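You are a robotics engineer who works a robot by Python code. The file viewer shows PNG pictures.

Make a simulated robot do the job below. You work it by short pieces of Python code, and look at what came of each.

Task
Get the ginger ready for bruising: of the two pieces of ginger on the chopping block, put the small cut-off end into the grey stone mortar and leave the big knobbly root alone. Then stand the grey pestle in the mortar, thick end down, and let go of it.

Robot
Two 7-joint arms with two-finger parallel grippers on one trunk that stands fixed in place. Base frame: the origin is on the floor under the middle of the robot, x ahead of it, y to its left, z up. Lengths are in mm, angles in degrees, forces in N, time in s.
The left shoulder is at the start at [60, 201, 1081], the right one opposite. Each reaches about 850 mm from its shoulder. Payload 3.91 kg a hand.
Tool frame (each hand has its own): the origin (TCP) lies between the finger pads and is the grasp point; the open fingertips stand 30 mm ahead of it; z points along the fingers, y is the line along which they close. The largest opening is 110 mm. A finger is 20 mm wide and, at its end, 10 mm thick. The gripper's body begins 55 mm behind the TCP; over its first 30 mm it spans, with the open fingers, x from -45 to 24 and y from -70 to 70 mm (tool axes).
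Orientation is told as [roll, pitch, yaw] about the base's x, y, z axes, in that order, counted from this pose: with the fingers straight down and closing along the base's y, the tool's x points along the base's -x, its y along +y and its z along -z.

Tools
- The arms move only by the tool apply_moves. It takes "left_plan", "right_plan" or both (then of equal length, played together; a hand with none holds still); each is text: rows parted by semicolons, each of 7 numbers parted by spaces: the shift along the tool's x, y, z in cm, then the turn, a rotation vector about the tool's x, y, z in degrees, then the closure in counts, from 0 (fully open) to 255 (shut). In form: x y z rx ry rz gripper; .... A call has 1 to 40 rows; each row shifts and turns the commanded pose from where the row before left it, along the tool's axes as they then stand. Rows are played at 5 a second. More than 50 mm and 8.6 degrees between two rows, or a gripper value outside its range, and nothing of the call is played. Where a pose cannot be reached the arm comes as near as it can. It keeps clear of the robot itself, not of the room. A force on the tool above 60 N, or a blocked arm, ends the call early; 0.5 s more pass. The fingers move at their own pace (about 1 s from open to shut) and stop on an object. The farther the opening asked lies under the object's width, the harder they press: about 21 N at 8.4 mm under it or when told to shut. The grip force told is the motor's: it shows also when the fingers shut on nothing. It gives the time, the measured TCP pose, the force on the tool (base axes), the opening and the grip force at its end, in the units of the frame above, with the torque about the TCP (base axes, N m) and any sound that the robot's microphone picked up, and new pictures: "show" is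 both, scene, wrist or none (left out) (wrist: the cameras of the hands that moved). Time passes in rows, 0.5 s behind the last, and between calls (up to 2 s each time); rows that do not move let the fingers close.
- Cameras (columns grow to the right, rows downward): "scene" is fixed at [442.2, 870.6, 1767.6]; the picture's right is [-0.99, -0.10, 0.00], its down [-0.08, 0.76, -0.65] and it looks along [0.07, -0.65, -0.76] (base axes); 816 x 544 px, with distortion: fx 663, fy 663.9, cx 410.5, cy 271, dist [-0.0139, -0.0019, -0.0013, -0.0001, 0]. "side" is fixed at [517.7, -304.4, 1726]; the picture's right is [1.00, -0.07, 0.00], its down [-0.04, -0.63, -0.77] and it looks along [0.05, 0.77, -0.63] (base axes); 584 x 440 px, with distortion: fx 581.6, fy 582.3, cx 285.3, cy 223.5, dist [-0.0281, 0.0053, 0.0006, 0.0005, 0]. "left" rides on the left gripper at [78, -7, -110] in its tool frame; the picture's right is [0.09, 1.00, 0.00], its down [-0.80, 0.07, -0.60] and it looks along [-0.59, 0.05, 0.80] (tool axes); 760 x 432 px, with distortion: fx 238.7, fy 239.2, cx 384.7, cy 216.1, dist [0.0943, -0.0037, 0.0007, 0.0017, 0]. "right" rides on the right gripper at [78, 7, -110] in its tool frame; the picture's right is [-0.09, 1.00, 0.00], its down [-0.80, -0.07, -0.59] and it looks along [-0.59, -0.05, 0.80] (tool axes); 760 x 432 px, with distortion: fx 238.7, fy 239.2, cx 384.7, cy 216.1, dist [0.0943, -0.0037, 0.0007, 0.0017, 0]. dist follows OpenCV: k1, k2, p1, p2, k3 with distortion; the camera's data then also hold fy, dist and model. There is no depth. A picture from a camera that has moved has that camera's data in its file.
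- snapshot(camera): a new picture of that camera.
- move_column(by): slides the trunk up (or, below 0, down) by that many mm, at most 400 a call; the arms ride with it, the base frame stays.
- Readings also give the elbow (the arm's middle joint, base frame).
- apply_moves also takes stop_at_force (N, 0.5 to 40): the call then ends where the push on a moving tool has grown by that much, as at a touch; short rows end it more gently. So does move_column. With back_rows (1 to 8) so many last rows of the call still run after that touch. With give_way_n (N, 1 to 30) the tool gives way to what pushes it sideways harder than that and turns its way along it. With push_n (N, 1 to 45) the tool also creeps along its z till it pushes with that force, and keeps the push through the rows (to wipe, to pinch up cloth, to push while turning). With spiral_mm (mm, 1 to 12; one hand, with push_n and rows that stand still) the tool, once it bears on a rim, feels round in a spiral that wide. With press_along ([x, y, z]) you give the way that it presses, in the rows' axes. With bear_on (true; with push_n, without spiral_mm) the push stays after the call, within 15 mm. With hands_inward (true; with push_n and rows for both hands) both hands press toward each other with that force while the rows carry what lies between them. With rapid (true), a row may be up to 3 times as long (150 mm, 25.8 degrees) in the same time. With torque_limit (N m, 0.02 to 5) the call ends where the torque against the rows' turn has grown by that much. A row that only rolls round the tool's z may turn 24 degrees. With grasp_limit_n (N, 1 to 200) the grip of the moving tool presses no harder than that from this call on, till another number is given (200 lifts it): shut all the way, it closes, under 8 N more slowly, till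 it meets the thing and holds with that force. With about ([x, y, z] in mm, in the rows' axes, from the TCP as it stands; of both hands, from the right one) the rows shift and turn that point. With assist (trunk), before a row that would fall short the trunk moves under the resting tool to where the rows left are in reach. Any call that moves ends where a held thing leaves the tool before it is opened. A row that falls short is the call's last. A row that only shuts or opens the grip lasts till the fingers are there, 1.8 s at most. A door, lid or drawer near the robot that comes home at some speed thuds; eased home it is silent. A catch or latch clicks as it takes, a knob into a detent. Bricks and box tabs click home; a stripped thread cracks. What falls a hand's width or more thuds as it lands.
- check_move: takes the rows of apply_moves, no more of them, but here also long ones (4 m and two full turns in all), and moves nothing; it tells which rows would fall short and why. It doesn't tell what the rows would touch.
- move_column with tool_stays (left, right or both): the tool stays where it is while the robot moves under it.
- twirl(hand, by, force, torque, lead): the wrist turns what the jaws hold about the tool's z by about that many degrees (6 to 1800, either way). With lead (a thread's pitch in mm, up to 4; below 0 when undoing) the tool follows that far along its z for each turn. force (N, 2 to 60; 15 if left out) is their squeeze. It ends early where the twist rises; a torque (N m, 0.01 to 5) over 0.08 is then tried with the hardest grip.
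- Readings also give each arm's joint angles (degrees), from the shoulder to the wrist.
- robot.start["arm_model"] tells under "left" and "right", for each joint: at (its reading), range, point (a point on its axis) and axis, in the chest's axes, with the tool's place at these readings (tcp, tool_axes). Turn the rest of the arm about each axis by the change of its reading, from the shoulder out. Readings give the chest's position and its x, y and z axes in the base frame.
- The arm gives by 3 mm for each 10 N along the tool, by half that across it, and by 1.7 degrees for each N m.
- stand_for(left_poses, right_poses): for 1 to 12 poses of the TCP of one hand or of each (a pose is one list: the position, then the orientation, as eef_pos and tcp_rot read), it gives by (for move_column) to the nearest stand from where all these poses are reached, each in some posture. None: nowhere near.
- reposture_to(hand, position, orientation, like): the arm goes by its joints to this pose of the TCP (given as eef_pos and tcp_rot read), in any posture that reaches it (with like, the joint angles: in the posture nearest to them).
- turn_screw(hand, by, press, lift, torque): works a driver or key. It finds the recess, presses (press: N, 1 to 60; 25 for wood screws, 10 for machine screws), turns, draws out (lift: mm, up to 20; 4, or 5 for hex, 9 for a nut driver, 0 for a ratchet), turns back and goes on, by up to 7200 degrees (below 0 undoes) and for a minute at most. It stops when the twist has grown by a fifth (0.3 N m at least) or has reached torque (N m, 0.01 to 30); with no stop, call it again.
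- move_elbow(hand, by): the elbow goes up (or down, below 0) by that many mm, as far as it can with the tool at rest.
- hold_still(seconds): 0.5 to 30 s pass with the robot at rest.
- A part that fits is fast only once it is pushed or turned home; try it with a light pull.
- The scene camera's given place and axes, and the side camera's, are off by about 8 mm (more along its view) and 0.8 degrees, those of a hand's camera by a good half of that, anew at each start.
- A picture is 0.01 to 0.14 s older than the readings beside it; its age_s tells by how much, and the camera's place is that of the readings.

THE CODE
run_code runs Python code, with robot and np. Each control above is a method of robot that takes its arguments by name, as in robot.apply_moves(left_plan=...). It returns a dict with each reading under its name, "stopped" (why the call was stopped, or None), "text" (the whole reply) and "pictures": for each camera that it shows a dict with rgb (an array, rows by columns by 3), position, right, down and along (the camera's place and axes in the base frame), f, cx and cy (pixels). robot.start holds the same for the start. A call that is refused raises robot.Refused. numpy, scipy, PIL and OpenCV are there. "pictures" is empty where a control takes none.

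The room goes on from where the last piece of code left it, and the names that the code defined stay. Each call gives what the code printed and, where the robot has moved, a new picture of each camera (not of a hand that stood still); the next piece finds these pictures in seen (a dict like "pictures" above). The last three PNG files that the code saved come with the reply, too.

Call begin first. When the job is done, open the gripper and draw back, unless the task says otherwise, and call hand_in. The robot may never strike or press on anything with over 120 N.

Request:
begin()

```text
The code runs in /workdir/runs/start0.
t: 0.0
left_eef_pos: [327.8, 398.7, 1285.2]
left_tcp_rot: [-0.1, 0.1, 0.0]
left_ft_force: [0.3, 0.0, -0.1]
left_torque: [0.03, -0.02, -0.02]
left_finger_gap: 110.0
left_grasp_force: 0.1
left_joint angles: [7.7, -3.7, -1.5, 72.1, -20.9, 107.2, -16.1]
left_elbow: [40.0, 313.3, 1401.6]
right_eef_pos: [376.1, 29.3, 1249.5]
right_tcp_rot: [0.0, 0.1, 0.0]
right_ft_force: [0.6, 0.8, -0.3]
right_torque: [0.01, -0.04, -0.02]
right_finger_gap: 110.0
right_grasp_force: 0.1
right_joint angles: [-47.9, 27.3, -0.7, 67.8, -13.3, 99.7, 46.7]
right_elbow: [165.0, -196.2, 1402.1]
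trunk travel left (down, up): [-525.0, 65.0]
chest position: [1.8, 0.7, 1080.4]
chest axes: [[1.0, 0.0004, -0.0012], [-0.0004, 1.0, -0.0009], [0.0012, 0.0009, 1.0]]
at 0 s; pictures: scene, right, left, side
```

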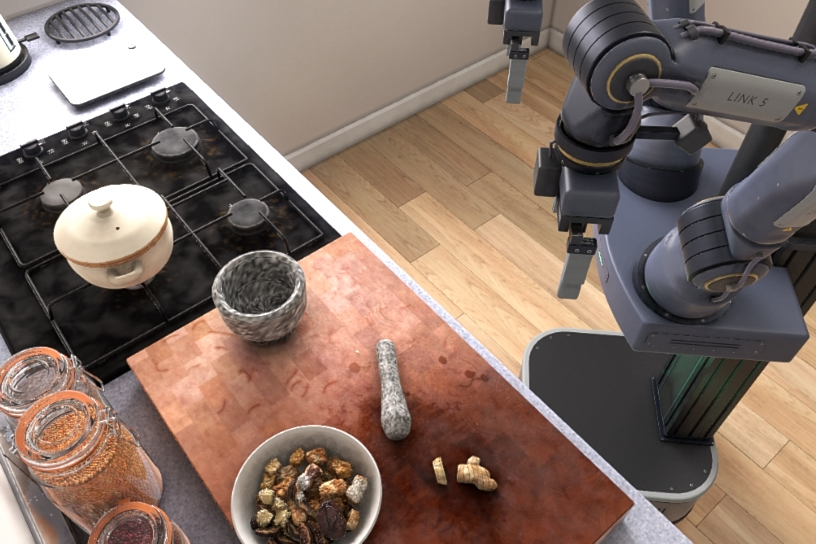

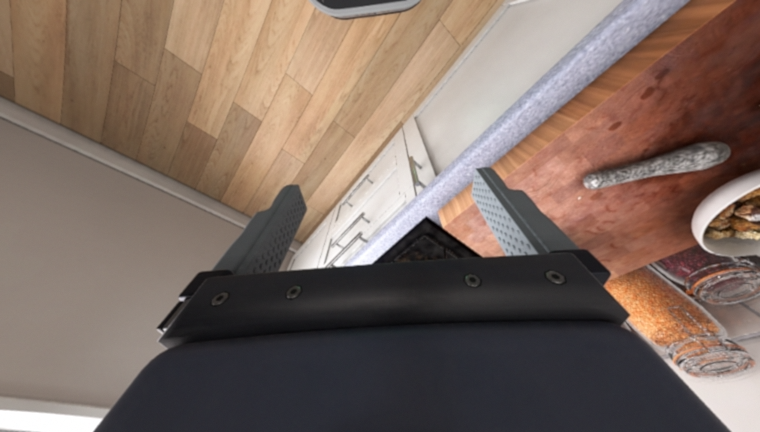

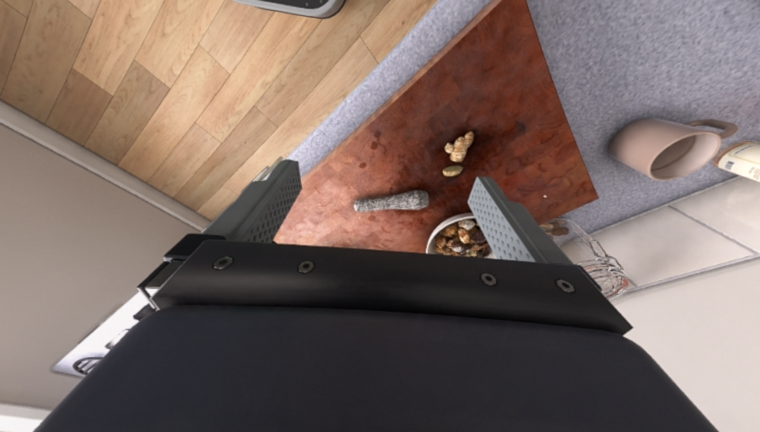

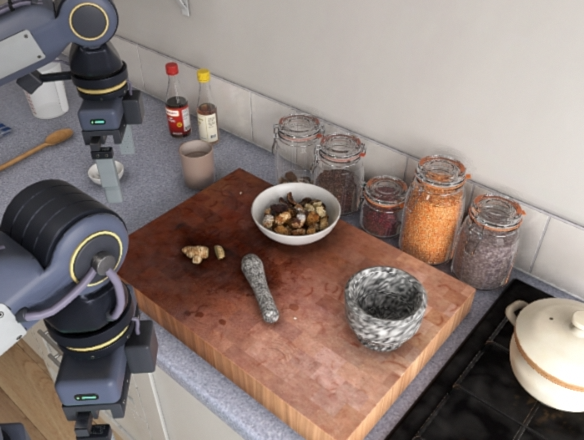

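```python
import numpy as np, cv2
from PIL import Image
from scipy.spatial.transform import Rotation as R
st=robot.start
print(st.keys())
for k,v in st['pictures'].items():
    print(k,{a:(b if a!='rgb' else b.shape) for a,b in v.items()})
print(st['arm_model'])
P0=st['pictures']
def crop(p,x0,y0,x1,y1,s,name):
    im=Image.fromarray(p['rgb'][y0:y1,x0:x1]).resize(((x1-x0)*s,(y1-y0)*s),Image.BICUBIC); im.save(name)
crop(P0['scene'],190,230,520,520,4,'a.png')
crop(P0['side'],160,220,450,370,4,'b.png')
crop(P0['left'],330,100,520,270,5,'c.png')
```

```text
dict_keys(['stopped', 'text', 't', 'left_eef_pos', 'left_tcp_rot', 'left_ft_force', 'left_torque', 'left_finger_gap', 'left_grasp_force', 'left_joint angles', 'left_elbow', 'right_eef_pos', 'right_tcp_rot', 'right_ft_force', 'right_torque', 'right_finger_gap', 'right_grasp_force', 'right_joint angles', 'right_elbow', 'trunk travel left (down, up)', 'chest position', 'chest axes', 'pictures', 'arm_model'])
scene {'position': array([ 442.2,  870.6, 1767.6]), 'right': array([-0.995 , -0.1002,  0.    ]), 'down': array([-0.0762,  0.7567, -0.6493]), 'along': array([ 0.065 , -0.646 , -0.7606]), 'f': 663.0, 'cx': 410.5, 'cy': 271.0, 'fy': 663.9, 'dist': array([-0.0139, -0.0019, -0.0013, -0.0001,  0.    ]), 'model': 'radial', 'age_s': 0.04, 'rgb': (544, 816, 3)}
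right {'position': array([ 299.5,   33.5, 1357.8]), 'right': array([ 0.0874,  0.9962, -0.0021]), 'down': array([ 0.8018, -0.0691,  0.5937]), 'along': array([ 0.5913, -0.0536, -0.8047]), 'f': 238.7, 'cx': 384.7, 'cy': 216.1, 'fy': 239.2, 'dist': array([ 0.0943, -0.0037,  0.0007,  0.0017,  0.    ]), 'model': 'radial', 'age_s': 0.017, 'rgb': (432, 760, 3)}
left {'position': array([ 247.4,  390. , 1394.1]), 'right': array([-0.089 ,  0.996 , -0.0014]), 'down': array([0.8015, 0.0725, 0.5935]), 'along': array([ 0.5913,  0.0517, -0.8049]), 'f': 238.7, 'cx': 384.7, 'cy': 216.1, 'fy': 239.2, 'dist': array([ 0.0943, -0.0037,  0.0007,  0.0017,  0.    ]), 'model': 'radial', 'age_s': 0.03, 'rgb': (432, 760, 3)}
side {'position': array([ 517.7, -304.4, 1726. ]), 'right': array([ 0.9977, -0.0676,  0.    ]), 'down': array([-0.0429, -0.6334, -0.7726]), 'along': array([ 0.0523,  0.7709, -0.6348]), 'f': 581.6, 'cx': 285.3, 'cy': 223.5, 'fy': 582.3, 'dist': array([-0.0281,  0.0053,  0.0006,  0.0005,  0.    ]), 'model': 'radial', 'age_s': 0.041, 'rgb': (440, 584, 3)}
{'left': {'at': [7.67, -3.71, -1.48, 72.11, -20.85, 107.16, -16.11], 'range': [[-129.0, 129.0], [-84.0, 118.0], [-147.0, 147.0], [2.0, 152.0], [-164.0, 164.0], [-115.0, 115.0], [-172.0, 172.0]], 'point': [[58.9, 145.4, -150.8], [58.7, 200.4, 0.5], [52.1, 234.2, 95.9], [36.7, 313.0, 318.4], [128.3, 339.5, 348.0], [322.9, 395.8, 410.8], [323.0, 395.9, 340.8]], 'axis': [[-0.0011, 0.342, 0.9397], [-0.1331, 0.9313, -0.3391], [0.0653, -0.3332, -0.9406], [-0.1585, 0.9272, -0.3394], [-0.9175, -0.2653, -0.2963], [-0.278, 0.9606, 0.0006], [-0.0011, -0.0009, 1.0]], 'slides': [False, False, False, False, False, False, False], 'tcp': [323.2, 396.0, 205.8], 'tool_axes': [[-1.0, -0.0004, -0.0011], [-0.0004, 1.0, 0.0009], [0.0011, 0.0009, -1.0]]},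 'right': {'at': [-47.9, 27.32, -0.7, 67.76, -13.31, 99.66, 46.69], 'range': [[-129.0, 129.0], [-84.0, 118.0], [-147.0, 147.0], [2.0, 152.0], [-164.0, 164.0], [-115.0, 115.0], [-172.0, 172.0]], 'point': [[58.9, -147.1, -151.0], [58.7, -202.4, 0.1], [89.8, -201.0, 96.6], [162.3, -197.6, 321.8], [229.8, -126.0, 338.7], [373.2, 26.2, 374.6], [373.3, 26.3, 304.6]], 'axis': [[0.0011, 0.3438, -0.9391], [-0.7423, 0.6296, 0.2296], [0.3065, 0.0143, 0.9518], [-0.735, 0.6389, 0.2271], [0.6759, 0.7173, 0.1692], [-0.7278, 0.6858, 0.0002], [0.0008, 0.0011, -1.0]], 'slides': [False, False, False, False, False, False, False], 'tcp': [373.4, 26.5, 169.6], 'tool_axes': [[-1.0, -0.0002, -0.0008], [-0.0002, 1.0, 0.0011], [0.0008, 0.0011, -1.0]]}}
at 0 s; pictures: a.png, b.png, c.png
```

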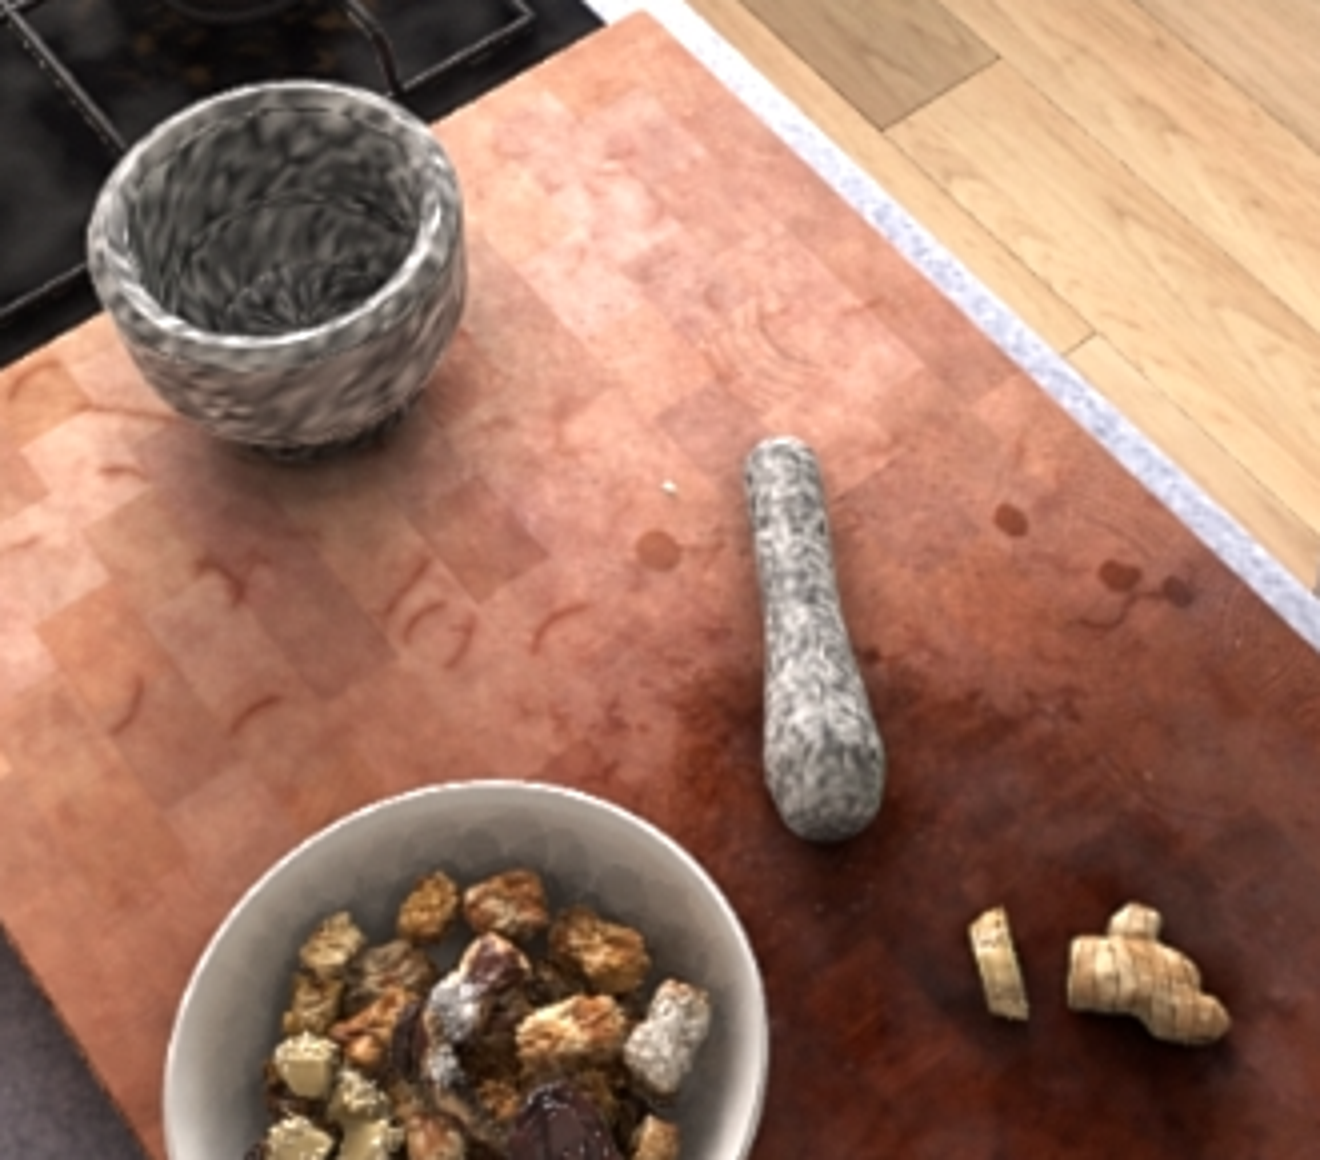

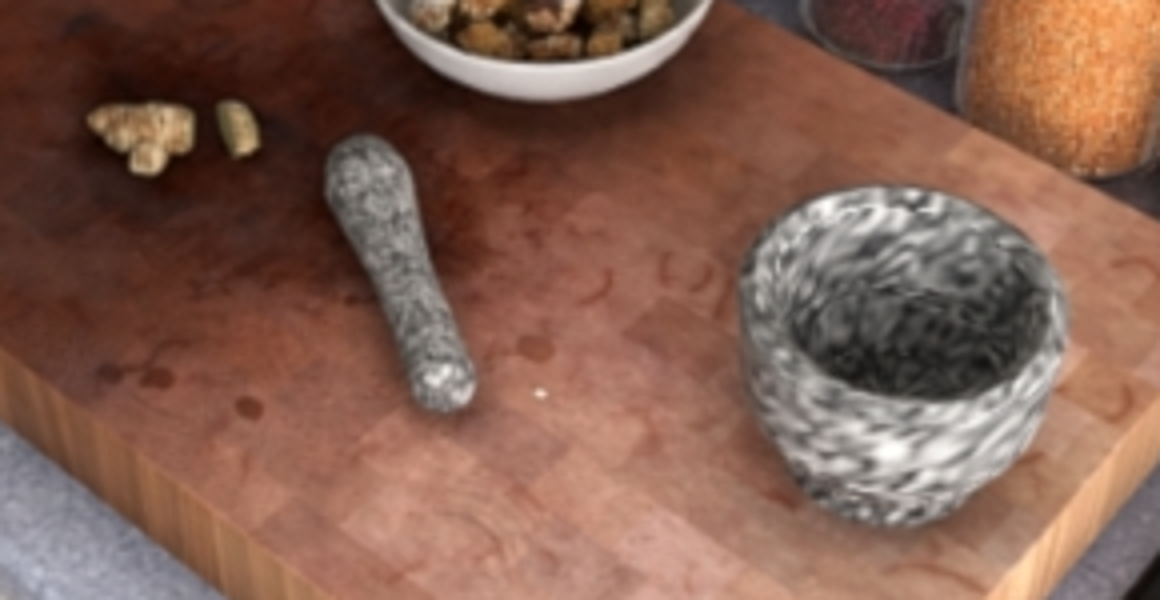

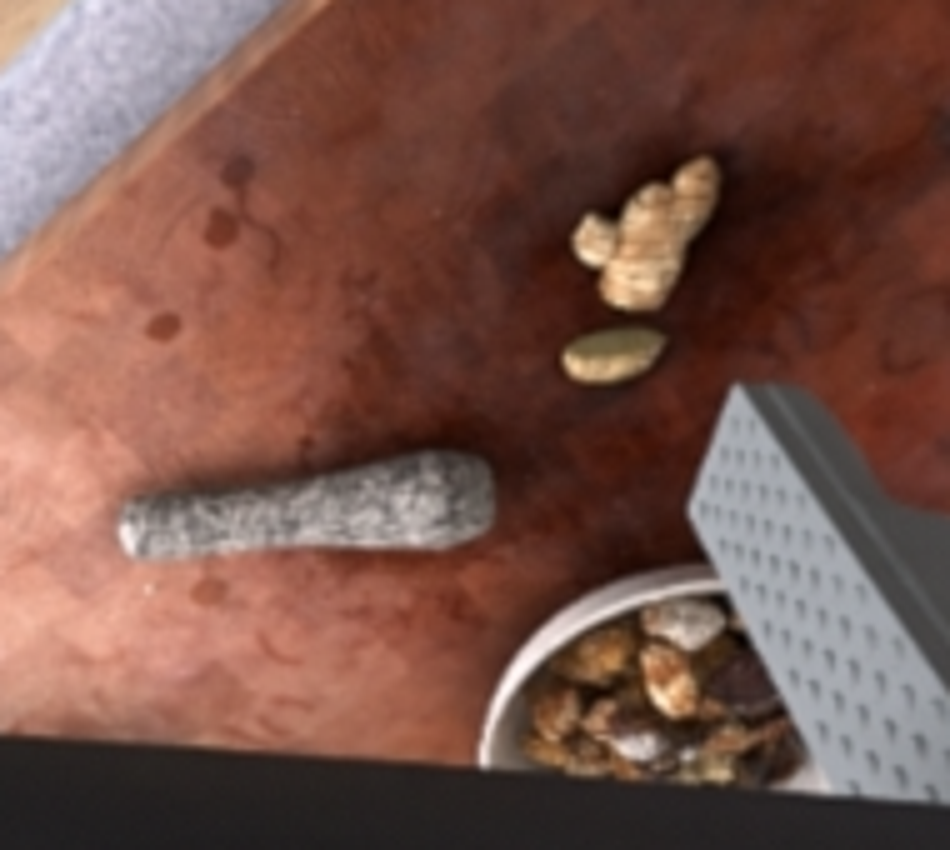

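```python
def Kd(p): return np.array([[p['f'],0,p['cx']],[0,p['fy'],p['cy']],[0,0,1.]]),np.array(p['dist'],float)
def Rc(p):
    M=np.array([p['right'],p['down'],p['along']],float).T
    u,s,v=np.linalg.svd(M); return u@v
def ray(p,u,v):
    K,d=Kd(p)
    x=cv2.undistortPointsIter(np.array([[[u,v]]],float),K,d,None,None,(cv2.TERM_CRITERIA_COUNT|cv2.TERM_CRITERIA_EPS,100,1e-9))[0,0]
    r=Rc(p)@np.array([x[0],x[1],1]); return np.array(p['position'],float),r/np.linalg.norm(r)
def proj(p,X):
    K,d=Kd(p); X=np.atleast_2d(np.array(X,float)); Xc=(X-p['position'])@Rc(p)
    return cv2.projectPoints(Xc,np.zeros(3),np.zeros(3),K,d)[0][:,0]
def tri(obs):
    A=np.zeros((3,3));b=np.zeros(3);rs=[]
    for p,u,v in obs:
        o,r=ray(p,u,v);M=np.eye(3)-np.outer(r,r);A+=M;b+=M@o;rs.append((o,M))
    X=np.linalg.solve(A,b); return X.round(1),[round(float(np.linalg.norm(M@(X-o))),1) for o,M in rs]
def onz(p,u,v,z):
    o,r=ray(p,u,v); return o+r*(z-o[2])/r[2]
def A(x,y): return (P0['scene'],190+(x+.5)/4-.5,230+(y+.5)/4-.5)
def B(x,y): return (P0['side'],160+(x+.5)/4-.5,220+(y+.5)/4-.5)
def C(x,y): return (P0['left'],330+(x+.5)/5-.5,100+(y+.5)/5-.5)
pts={'white':[A(669,487),B(541,393),C(148,589)],'spot':[A(658,550),B(535,348),C(208,592)],'d1':[A(1011,520),B(249,407),C(163,327)],'d2':[A(1120,575),B(157,378),C(221,228)],'d3':[A(1176,592),B(110,374),C(237,172)],
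'slice':[A(998,965),B(238,128),C(613,355)],'thick':[A(825,775),B(368,180),C(445,502)],'thin':[A(782,470),B(444,380),C(145,527)],'knob':[A(1135,925),B(147,158),C(595,240)],'mortar':[A(277,213),B(905,293)]}
for k,o in pts.items(): print(k,tri(o),tri(o[:2]))
```

```text
white (array([573.2, 357.4, 970.6]), [5.1, 5.8, 6.1]) (array([574.9, 354.4, 974.6]), [3.8, 3.8])
spot (array([572.8, 383.9, 970.3]), [5.1, 5.7, 6.4]) (array([574.6, 380.5, 974.2]), [3.6, 3.6])
d1 (array([449.1, 359.5, 970.1]), [5.3, 5.4, 7.1]) (array([451.8, 356. , 974. ]), [3.1, 3.1])
d2 (array([409.2, 378.8, 970.6]), [5.5, 5.5, 7.6]) (array([412.3, 374.9, 974.1]), [2.9, 2.9])
d3 (array([389.2, 383.2, 970. ]), [5.4, 5.1, 7.5]) (array([392.3, 379.3, 973.3]), [2.5, 2.5])
slice (array([441.4, 528.3, 979.4]), [4.9, 5.9, 7.7]) (array([444.4, 524. , 981.5]), [3.1, 3.1])
thick (array([502.9, 475.1, 991.1]), [5.1, 5.8, 6.6]) (array([505. , 470.9, 993.5]), [3.7, 3.7])
thin (array([531.8, 355.9, 984.1]), [5.5, 5.9, 6.9]) (array([533.9, 352.4, 988.4]), [3.6, 3.6])
knob (array([399.1, 510.6, 979.1]), [4.8, 5.7, 7.7]) (array([402.3, 506.5, 981. ]), [2.8, 2.8])
mortar (array([ 712.4,  315.3, 1065.3]), [4.9, 4.9]) (array([ 712.4,  315.3, 1065.3]), [4.9, 4.9])
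at 0 s; pictures: none, as the robot has not moved
```

```python
R0=np.diag([-1.,1,-1])
def rot(rpy): return R.from_euler('xyz',rpy,degrees=True).as_matrix()@R0
def rpy(M): return R.from_matrix(M@R0.T).as_euler('xyz',degrees=True)
S={'r':st}
G={'left':0,'right':0}
def pose(h='left'):
    r=S['r']; return np.array(r[h+'_eef_pos'],float),rot(r[h+'_tcp_rot'])
def rows(p0,M0,way,g,step=25,astep=6):
    out=[];p=p0.copy();M=M0.copy()
    for p1,M1 in way:
        p1=np.array(p1,float)
        rv=R.from_matrix(M.T@M1).as_rotvec()
        n=max(1,int(np.ceil(max(np.linalg.norm(p1-p)/step,np.degrees(np.linalg.norm(rv))/astep))))
        d=(p1-p)/n
        for i in range(n):
            t=M.T@d/10; out.append([*t,*np.degrees(rv/n),g])
            M=M@R.from_rotvec(rv/n).as_matrix(); p=p+d
    return out
def txt(rs): return '; '.join(' '.join('%.4f'%x for x in r[:6])+' %d'%r[6] for r in rs)
def rep(r,h='left'):
    S['r']=r
    print('t',r['t'],'stop',r['stopped'],'|',r[h+'_eef_pos'],r[h+'_tcp_rot'],'F',r[h+'_ft_force'],'T',r[h+'_torque'],'gap',r[h+'_finger_gap'],r[h+'_grasp_force'],'q',r[h+'_joint angles'],'el',r[h+'_elbow'])
    for l in r['text'].split('\n'):
        if any(w in l.lower() for w in ['sound','short','thud','click','heard']): print('  !!',l)
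    return r
def go(way,h='left',g=None,step=25,astep=6,hold=0,**kw):
    if g is not None: G[h]=g
    p,M=pose(h); rs=rows(p,M,way,G[h],step,astep)+[[0]*6+[G[h]]]*hold
    return rep(robot.apply_moves(**{h+'_plan':txt(rs)},**kw),h)
def chk(way,h='left'):
    p,M=pose(h); rs=rows(p,M,way,G[h],100,20)
    r=robot.check_move(**{h+'_plan':txt(rs)}); print(r['text'])
def grip(g,h='left',n=3,**kw):
    G[h]=g
    return rep(robot.apply_moves(**{h+'_plan':txt([[0]*6+[g]]*n)},**kw),h)
def snap(c):
    return robot.snapshot(camera=c)['pictures'][c]
chk([([420,500,1100],rot([0,0,0]))])
r=go([([420,500,1100],rot([0,0,0]))],hold=2)
L1=snap('left'); crop(L1,280,80,520,270,5,'a.png')
print({a:b for a,b in L1.items() if a!='rgb'})
```

```text
every row is in reach
t 3.3 stop None | [418.8, 498.7, 1103.2] [-0.1, 0.1, 0.0] F [0.6, -0.4, 0.1] T [-0.02, 0.01, 0.05] gap 110.0 0.0 q [20.9, 17.0, -11.6, 74.9, -13.9, 78.1, -30.0] el [153.6, 343.4, 1373.8]
{'position': array([ 342. ,  490.6, 1210.8]), 'right': array([-0.088 ,  0.9961, -0.0014]), 'down': array([0.8028, 0.0718, 0.5919]), 'along': array([ 0.5898,  0.0509, -0.8059]), 'f': 238.7, 'cx': 384.7, 'cy': 216.1, 'fy': 239.2, 'dist': array([ 0.0943, -0.0037,  0.0007,  0.0017,  0.    ]), 'model': 'radial', 'age_s': 0.021}
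at 3 s; pictures: scene, left, side, a.png
```

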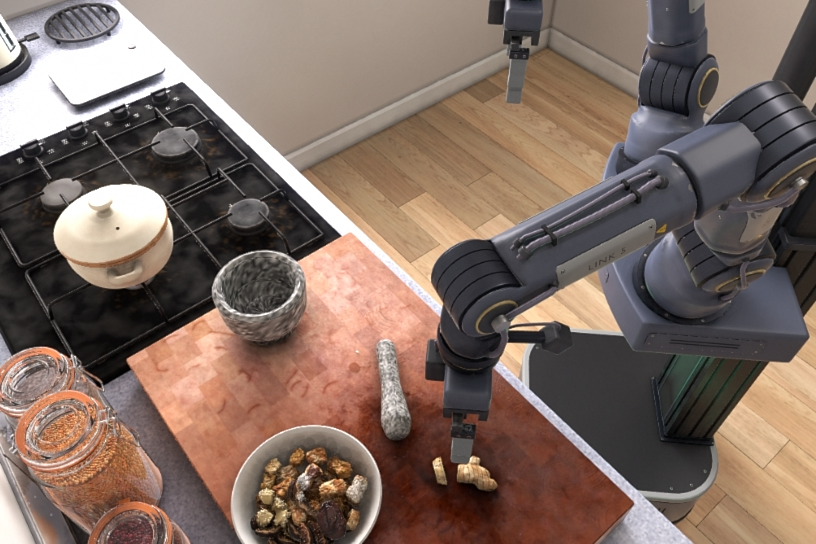

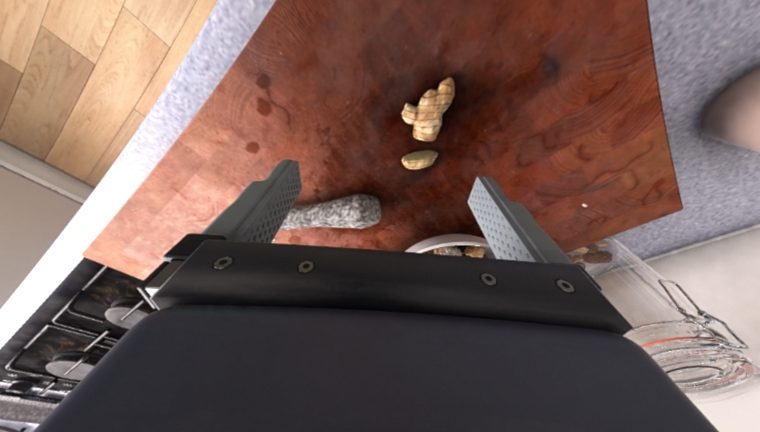

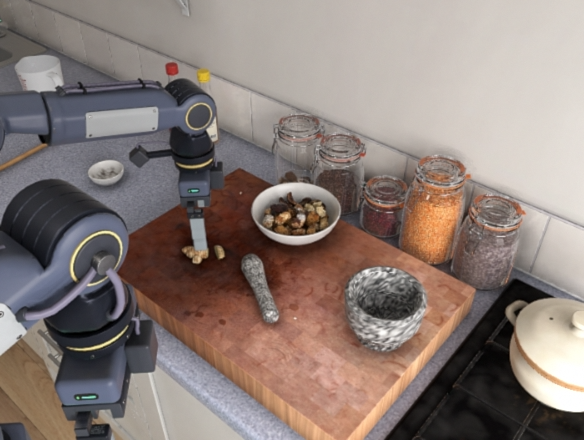

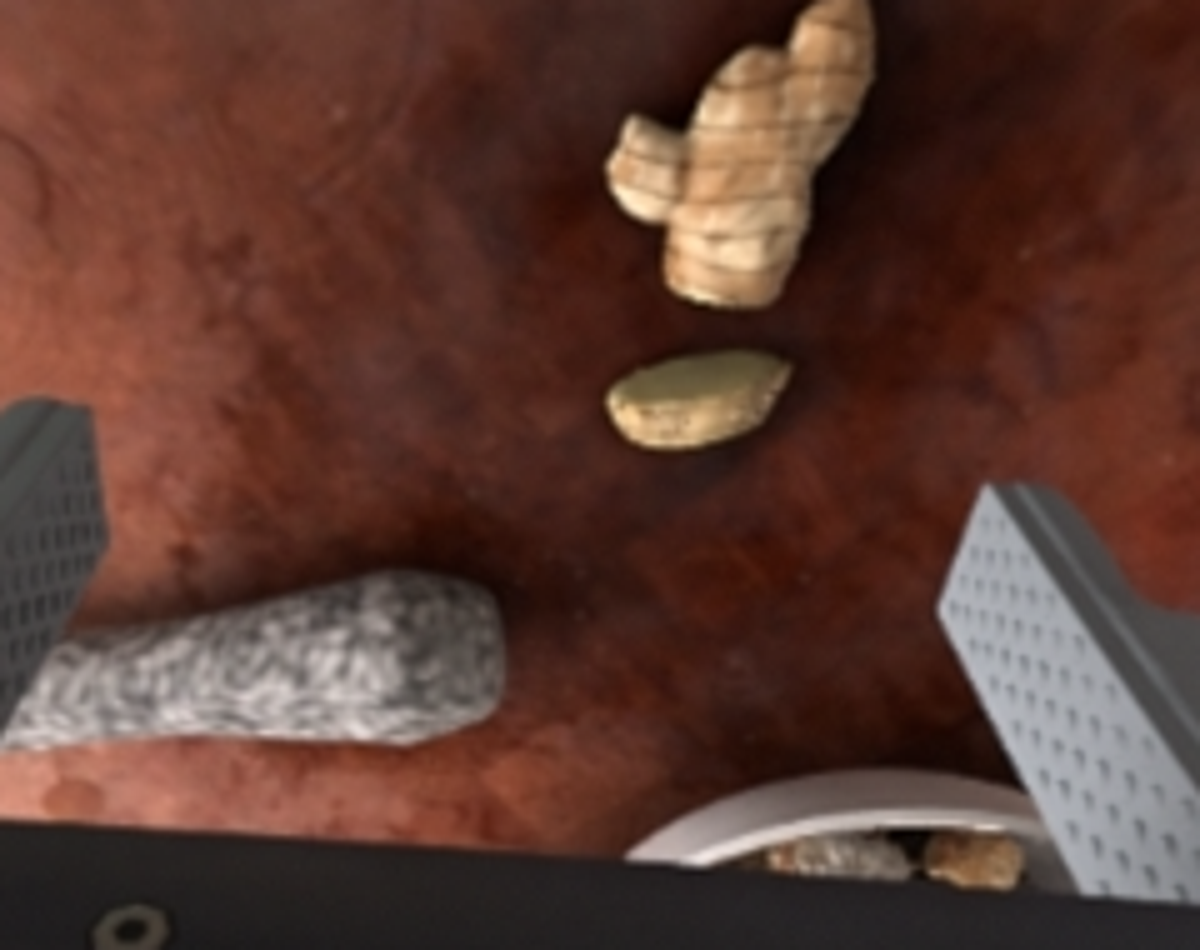

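```python
V=[(P0['left'],np.array(st['left_eef_pos']),rot(st['left_tcp_rot'])),(L1,*pose())]
def view():
    r=robot.hold_still(seconds=0.5); S['r']=r
    p=snap('left'); V.append((p,*pose())); return p
for pos,o in [([470,520,1090],[0,0,-10]),([450,510,1090],[0,0,-60]),([520,410,1100],[0,0,0]),([490,460,1100],[0,0,60])]:
    chk([(pos,rot(o))])
    go([(pos,rot(o))],hold=1); view()
im=np.vstack([np.hstack([V[2][0]['rgb'],V[3][0]['rgb']]),np.hstack([V[4][0]['rgb'],V[5][0]['rgb']])]); Image.fromarray(im).save('a.png')
```

```text
every row is in reach
t 4.5 stop None | [468.2, 521.0, 1087.8] [0.3, -0.2, -10.0] F [-0.3, 0.0, 0.9] T [-0.03, 0.01, -0.01] gap 110.0 0.1 q [23.2, 26.8, -9.7, 62.3, -12.8, 80.4, -40.6] el [202.9, 363.8, 1343.8]
every row is in reach
t 7.3 stop None | [449.0, 508.4, 1091.4] [-0.3, 0.0, -60.0] F [-0.1, 0.5, 0.5] T [-0.04, 0.0, -0.01] gap 110.0 0.0 q [27.8, 22.9, -1.6, 67.7, -17.1, 79.9, -87.5] el [175.5, 364.5, 1353.6]
every row is in reach
t 10.4 stop None | [520.3, 409.1, 1099.3] [0.2, -0.1, -0.2] F [0.3, 0.3, 0.5] T [0.05, -0.01, -0.02] gap 110.0 0.0 q [8.8, 28.6, -9.3, 64.5, -15.1, 81.2, -15.4] el [217.5, 325.9, 1350.0]
every row is in reach
t 13.5 stop None | [488.3, 460.8, 1098.9] [-0.1, 0.6, 60.1] F [0.2, 0.0, -1.0] T [-0.01, -0.01, 0.0] gap 110.0 0.0 q [8.6, 27.0, -21.1, 64.8, -8.2, 81.0, 33.9] el [211.3, 325.2, 1356.9]
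at 14 s; pictures: scene, left, side, a.png
```

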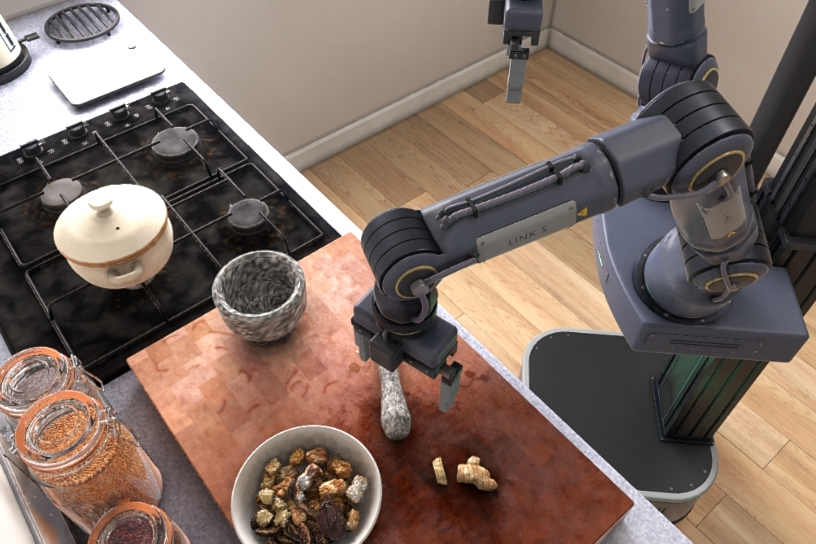

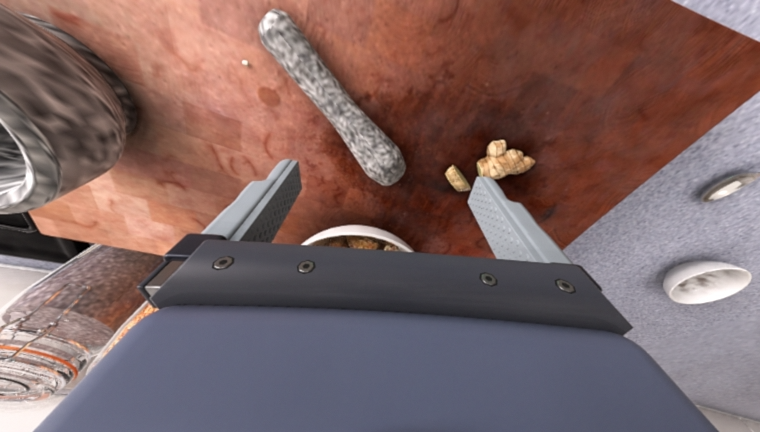

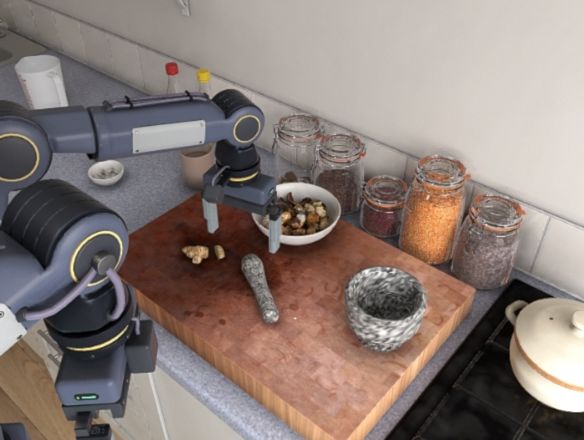

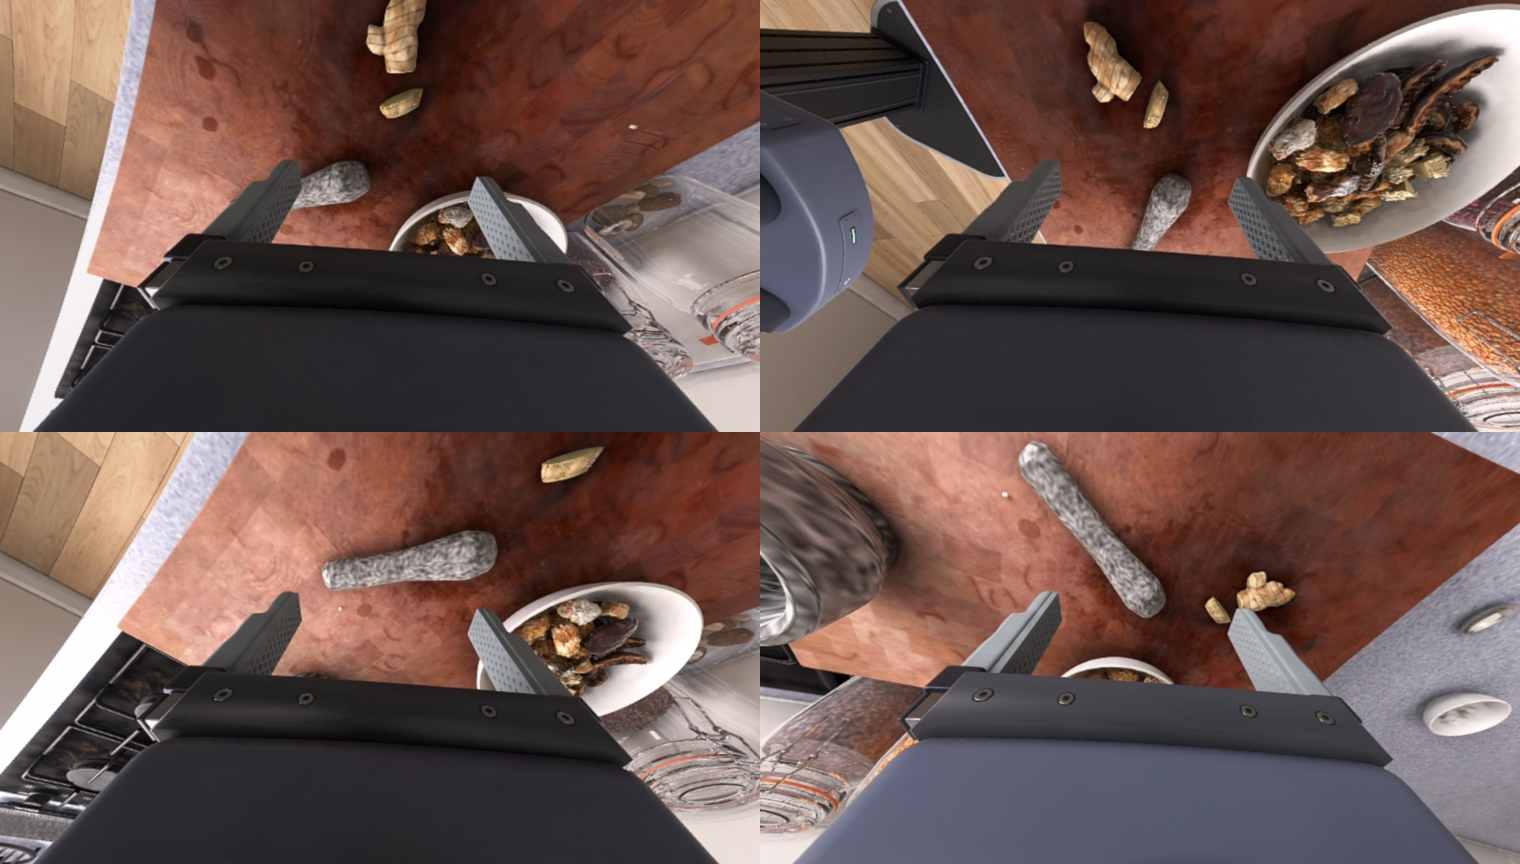

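```python
X0,X1,Y0,Y1=250,850,150,750
def ortho(p,z,x0=X0,x1=X1,y0=Y0,y1=Y1,s=1.0):
    xs=np.arange(x0,x1,1/s);ys=np.arange(y1,y0,-1/s)
    gx,gy=np.meshgrid(xs,ys); Xw=np.stack([gx.ravel(),gy.ravel(),np.full(gx.size,z)],1)
    Xc=(Xw-p['position'])@Rc(p); x=Xc[:,0]/Xc[:,2];y=Xc[:,1]/Xc[:,2];k1,k2,p1,p2,k3=p['dist'];r2=x*x+y*y
    f=1+k1*r2+k2*r2*r2
    u=(x*f+2*p1*x*y+p2*(r2+2*x*x))*p['f']+p['cx'];v=(y*f+p1*(r2+2*y*y)+2*p2*x*y)*p['fy']+p['cy']
    bad=(Xc[:,2]<5)|(r2>4);u[bad]=-10;v[bad]=-10
    u=u.reshape(gx.shape).astype('f4');v=v.reshape(gx.shape).astype('f4')
    return cv2.remap(p['rgb'],u,v,cv2.INTER_CUBIC),u,v
cams=[v[0] for v in V]+[P0['scene'],P0['side']]
O=[ortho(p,970) for p in cams]
im=np.vstack([np.hstack([o[0] for o in O[:4]]),np.hstack([o[0] for o in O[4:]])]); Image.fromarray(im).save('a.png')
```

```text
at 14 s; pictures: none, as the robot has not moved
```

View /workdir/runs/start0/a.png

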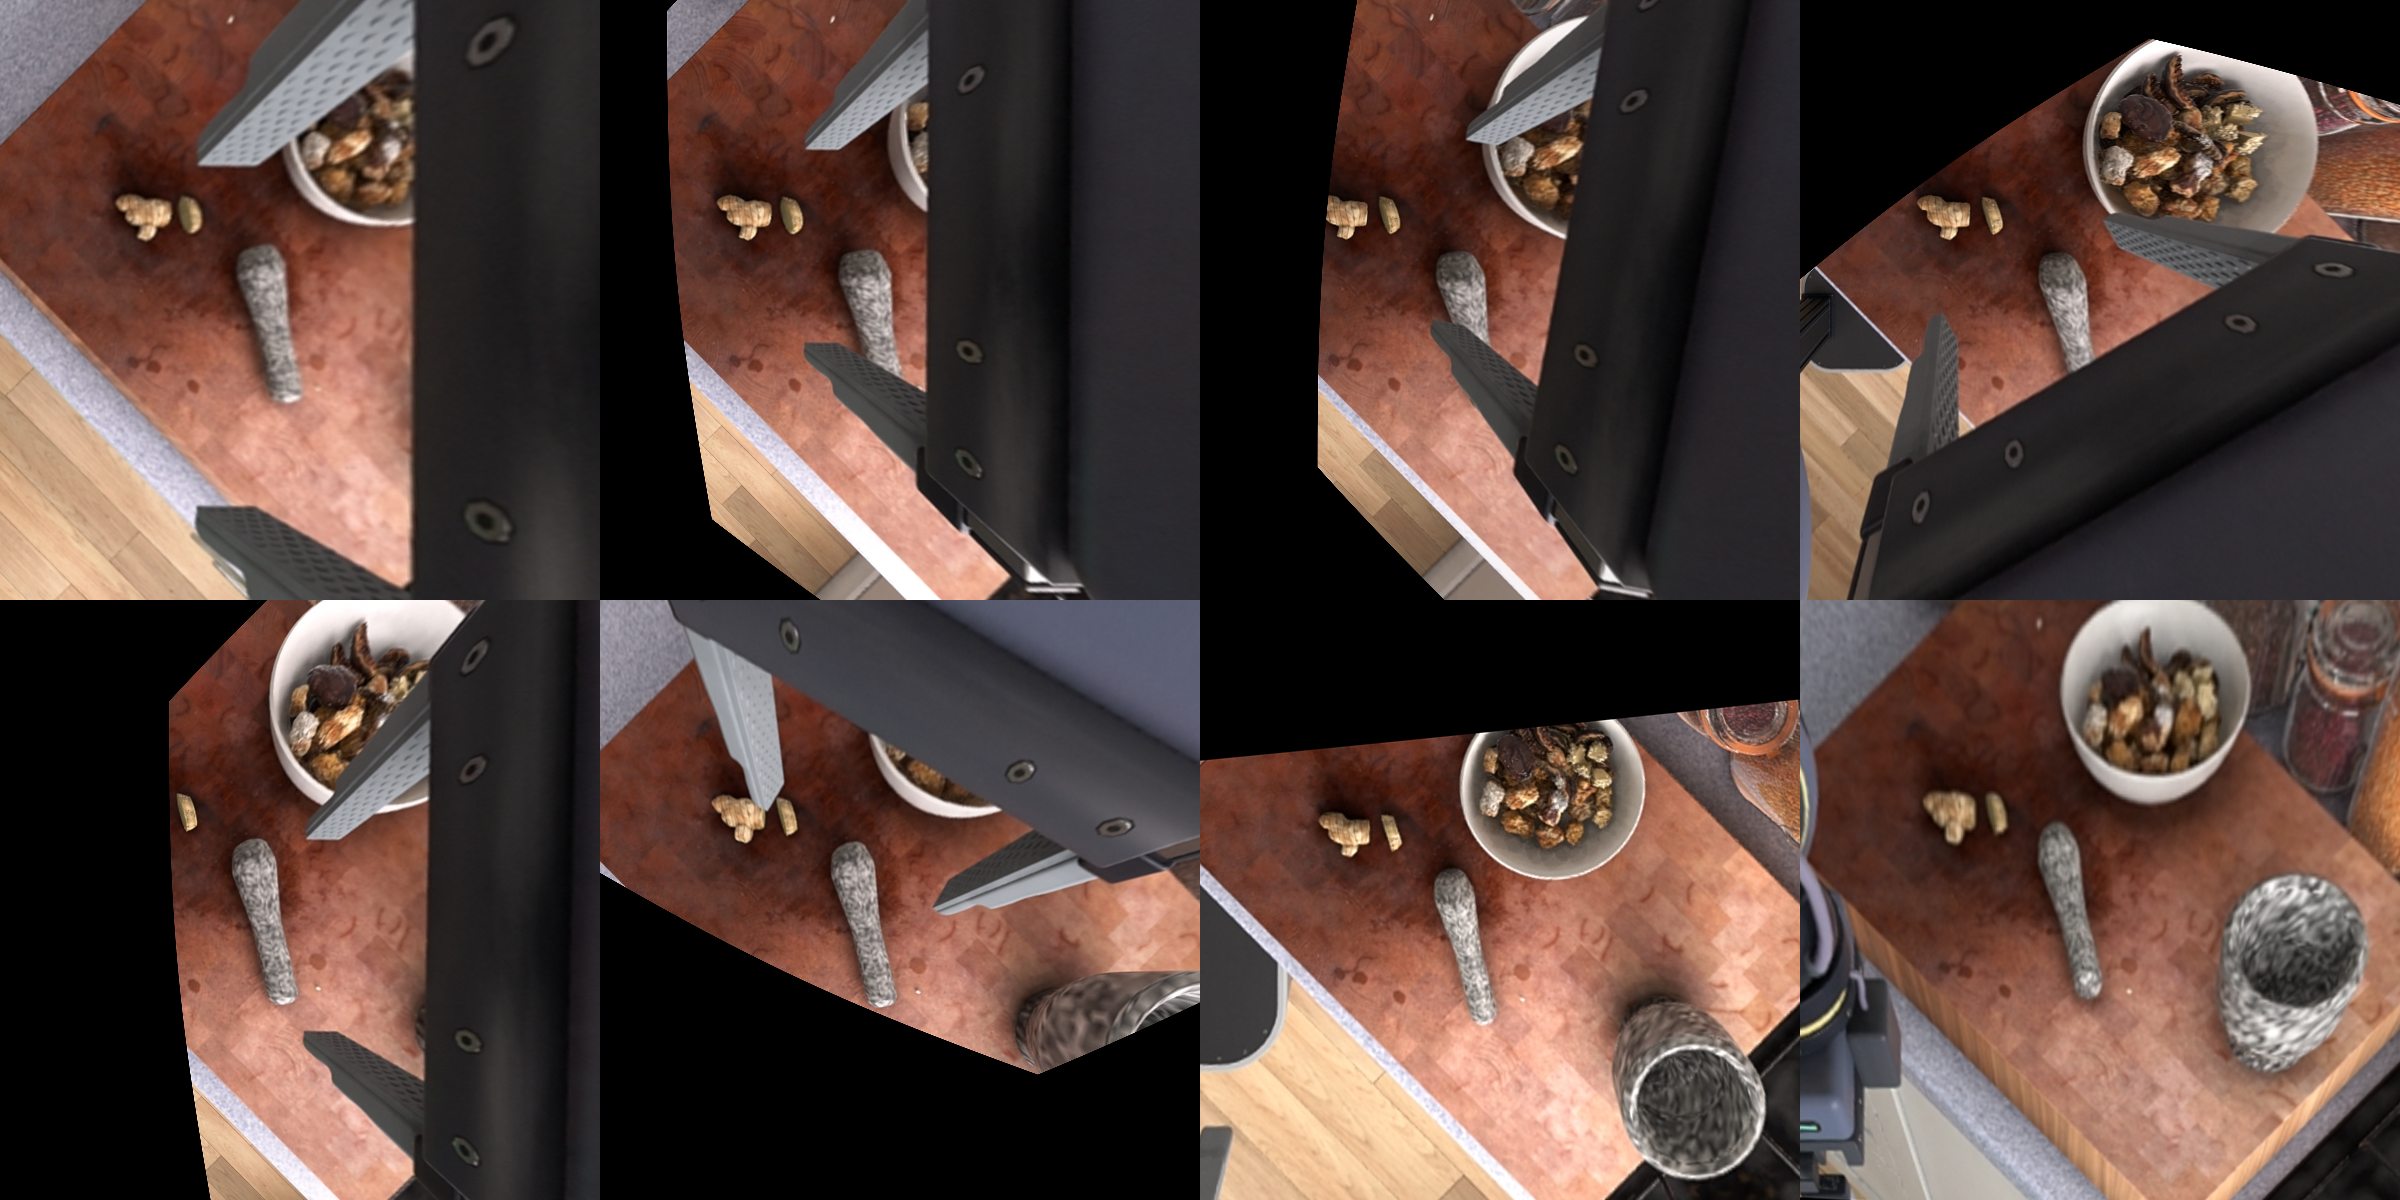

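```python
from scipy.optimize import least_squares
gm=np.ones((432,760),np.uint8)
cv2.fillPoly(gm,[np.array([[0,432],[130,285],[185,228],[280,152],[305,155],[308,195],[285,238],[480,250],[462,200],[472,170],[500,172],[590,260],[645,330],[760,432]])],0)
def blockmask(o,hand):
    im,u,v=o; f=im.astype(float)
    m=(f[...,0]>1.25*f[...,1])&(f[...,0]>1.25*f[...,2])&(f[...,0]>15)
    m=cv2.morphologyEx(m.astype('u1'),cv2.MORPH_CLOSE,np.ones((7,7)))
    poly=np.zeros_like(m); W=lambda x,y:[x-X0,Y1-y]
    cv2.fillPoly(poly,[np.array([W(265,480),W(590,170),W(830,420),W(690,560),W(510,560),W(510,745),W(380,745),W(265,620)])],1)
    cv2.rectangle(poly,W(355,565),W(460,500),0,-1);cv2.rectangle(poly,W(475,535),W(548,320),0,-1);cv2.circle(poly,W(610,600),115,0,-1);cv2.circle(poly,W(715,310),80,0,-1)
    m=m&poly
    if hand: m=m&cv2.remap(gm,u,v,cv2.INTER_NEAREST)
    return m
def hp(im):
    g=np.log(im.astype('f4').sum(2)+30); return cv2.GaussianBlur(g,(0,0),1.3)-cv2.GaussianBlur(g,(0,0),6)
def matches(cams,nh,z,sr=16):
    O=[ortho(p,z) for p in cams]
    H=[hp(o[0]) for o in O]; Ms=[blockmask(o,i not in nh) for i,o in enumerate(O)]
    h=14;out=[]
    Me=[cv2.erode(m,np.ones((2*h+1,2*h+1))) for m in Ms]
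    for i in range(len(cams)):
      for j in range(i+1,len(cams)):
        for y in range(h+sr,600-h-sr,16):
          for x in range(h+sr,600-h-sr,16):
            if not(Me[i][y,x] and Me[j][y,x]): continue
            T=H[i][y-h:y+h+1,x-h:x+h+1];I=H[j][y-h-sr:y+h+sr+1,x-h-sr:x+h+sr+1]
            c=cv2.matchTemplate(I,T,cv2.TM_CCOEFF_NORMED);_,mx,_,(a,b)=cv2.minMaxLoc(c)
            if mx<0.75 or min(a,b)==0 or max(a,b)==2*sr: continue
            da=(c[b,a-1]-c[b,a+1])/(2*(c[b,a-1]-2*mx+c[b,a+1]));db=(c[b-1,a]-c[b+1,a])/(2*(c[b-1,a]-2*mx+c[b+1,a]))
            Xi=[X0+x,Y1-y,z];Xj=[X0+x+a+da-sr,Y1-(y+b+db-sr),z]
            out.append((i,j,(Xi-cams[i]['position'])@Rc(cams[i]),(Xj-cams[j]['position'])@Rc(cams[j])))
    return out
def corr(p,d):
    q=dict(p);M=Rc(p);q['position']=p['position']+M@d[:3];M2=M@R.from_rotvec(np.radians(d[3:6])).as_matrix()
    q['right'],q['down'],q['along']=M2.T;return q
mt=matches(cams,[6,7],970);print(len(mt))
import collections;print(collections.Counter((m[0],m[1]) for m in mt))
def solve(cams,mt,fixed):
    I=np.array([m[0] for m in mt]);J=np.array([m[1] for m in mt]);a=np.array([m[2] for m in mt]);b=np.array([m[3] for m in mt])
    def res(x):
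        cs=[corr(p,x[6:12] if i==fixed[0] else x[12:18] if i==fixed[1] else x[:6]) for i,p in enumerate(cams)]
        Ps=np.array([c['position'] for c in cs]);Rs=np.array([Rc(c) for c in cs])
        def hit(I,a):
            r=np.einsum('nij,nj->ni',Rs[I],a);o=Ps[I];return o+r*((x[18]-o[:,2])/r[:,2])[:,None]
        e=(hit(I,a)-hit(J,b))[:,:2].ravel()
        return np.r_[e,x[:3]/3*2,x[3:6]/.4*2,x[6:9]/6*2,x[9:12]/.6*2,x[12:15]/6*2,x[15:18]/.6*2]
    s=least_squares(res,np.r_[np.zeros(18),970],loss='soft_l1',f_scale=1.0)
    print(s.x.round(2),np.median(np.abs(s.fun[:-18])));return s.x
xc=solve(cams,mt,[6,7])
```

```text
1748
Counter({(0, 7): 198, (6, 7): 152, (0, 6): 140, (5, 6): 104, (1, 7): 96, (5, 7): 91, (0, 1): 90, (0, 5): 85, (2, 7): 85, (4, 7): 76, (4, 6): 65, (0, 2): 63, (1, 2): 53, (0, 4): 49, (2, 6): 49, (1, 6): 44, (3, 7): 38, (0, 3): 36, (4, 5): 33, (2, 4): 32, (3, 6): 32, (1, 5): 26, (3, 5): 26, (2, 3): 24, (2, 5): 22, (1, 3): 19, (3, 4): 12, (1, 4): 8})
[-3.2100e+00 -3.7000e-01  4.9700e+00 -1.2000e-01  1.3000e-01  1.0000e-02
 -4.4200e+00  2.5100e+00 -1.2160e+01 -3.6000e-01  3.1000e-01  2.4000e-01
 -7.1900e+00  3.0300e+00  3.3400e+00  0.0000e+00  7.0000e-02  4.7000e-01
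  9.6483e+02] 0.22701469857656775
at 14 s; pictures: none, as the robot has not moved
```

```python
def cc(p,name='left'):
    return corr(p,{'left':xc[:6],'scene':xc[6:12],'side':xc[12:18]}[name])
p,t,M=V[1]
tips=np.array([[10,-55,30],[-10,-55,30],[10,55,30],[-10,55,30]])
print(proj(p,t+tips@M.T).round(1));print(proj(cc(p),t+tips@M.T).round(1))
print('obs',[(280+(x+.5)/5-.5,80+(y+.5)/5-.5) for x,y in [(90,405),(108,548),(988,485),(937,607)]])
CC=[cc(v[0]) for v in V]+[cc(P0['scene'],'scene'),cc(P0['side'],'side')]
def grid(im,x0,x1,y0,y1,s,stp=10):
    im=im.copy()
    for x in range(int(np.ceil(x0/stp)*stp),x1,stp):
        cv2.line(im,(int((x-x0)*s),0),(int((x-x0)*s),im.shape[0]),(0,255,255),1) if x%(2*stp)==0 else None
        if x%(2*stp)==0: cv2.putText(im,str(x),(int((x-x0)*s)+2,12),0,0.45,(255,255,255),1)
    for y in range(int(np.ceil(y0/stp)*stp),y1,stp):
        if y%(2*stp)==0:
            cv2.line(im,(0,int((y1-y)*s)),(im.shape[1],int((y1-y)*s)),(0,255,255),1);cv2.putText(im,str(y),(2,int((y1-y)*s)-2),0,0.45,(255,255,255),1)
    return im
b=(400,480,490,570,5)
O=[grid(ortho(p,975,*b)[0],*b) for p in CC]
Image.fromarray(np.vstack([np.hstack(O[:4]),np.hstack(O[4:])])).save('b.png')
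```

```text
[[298.8 164.9]
 [302.8 193.2]
 [475.  179.1]
 [465.6 205.4]]
[[300.7 163.3]
 [304.6 192.5]
 [482.9 177.9]
 [472.5 205.1]]
obs [(297.6, 160.6), (301.2, 189.2), (477.2, 176.6), (467.0, 201.0)]
at 14 s; pictures: b.png
```

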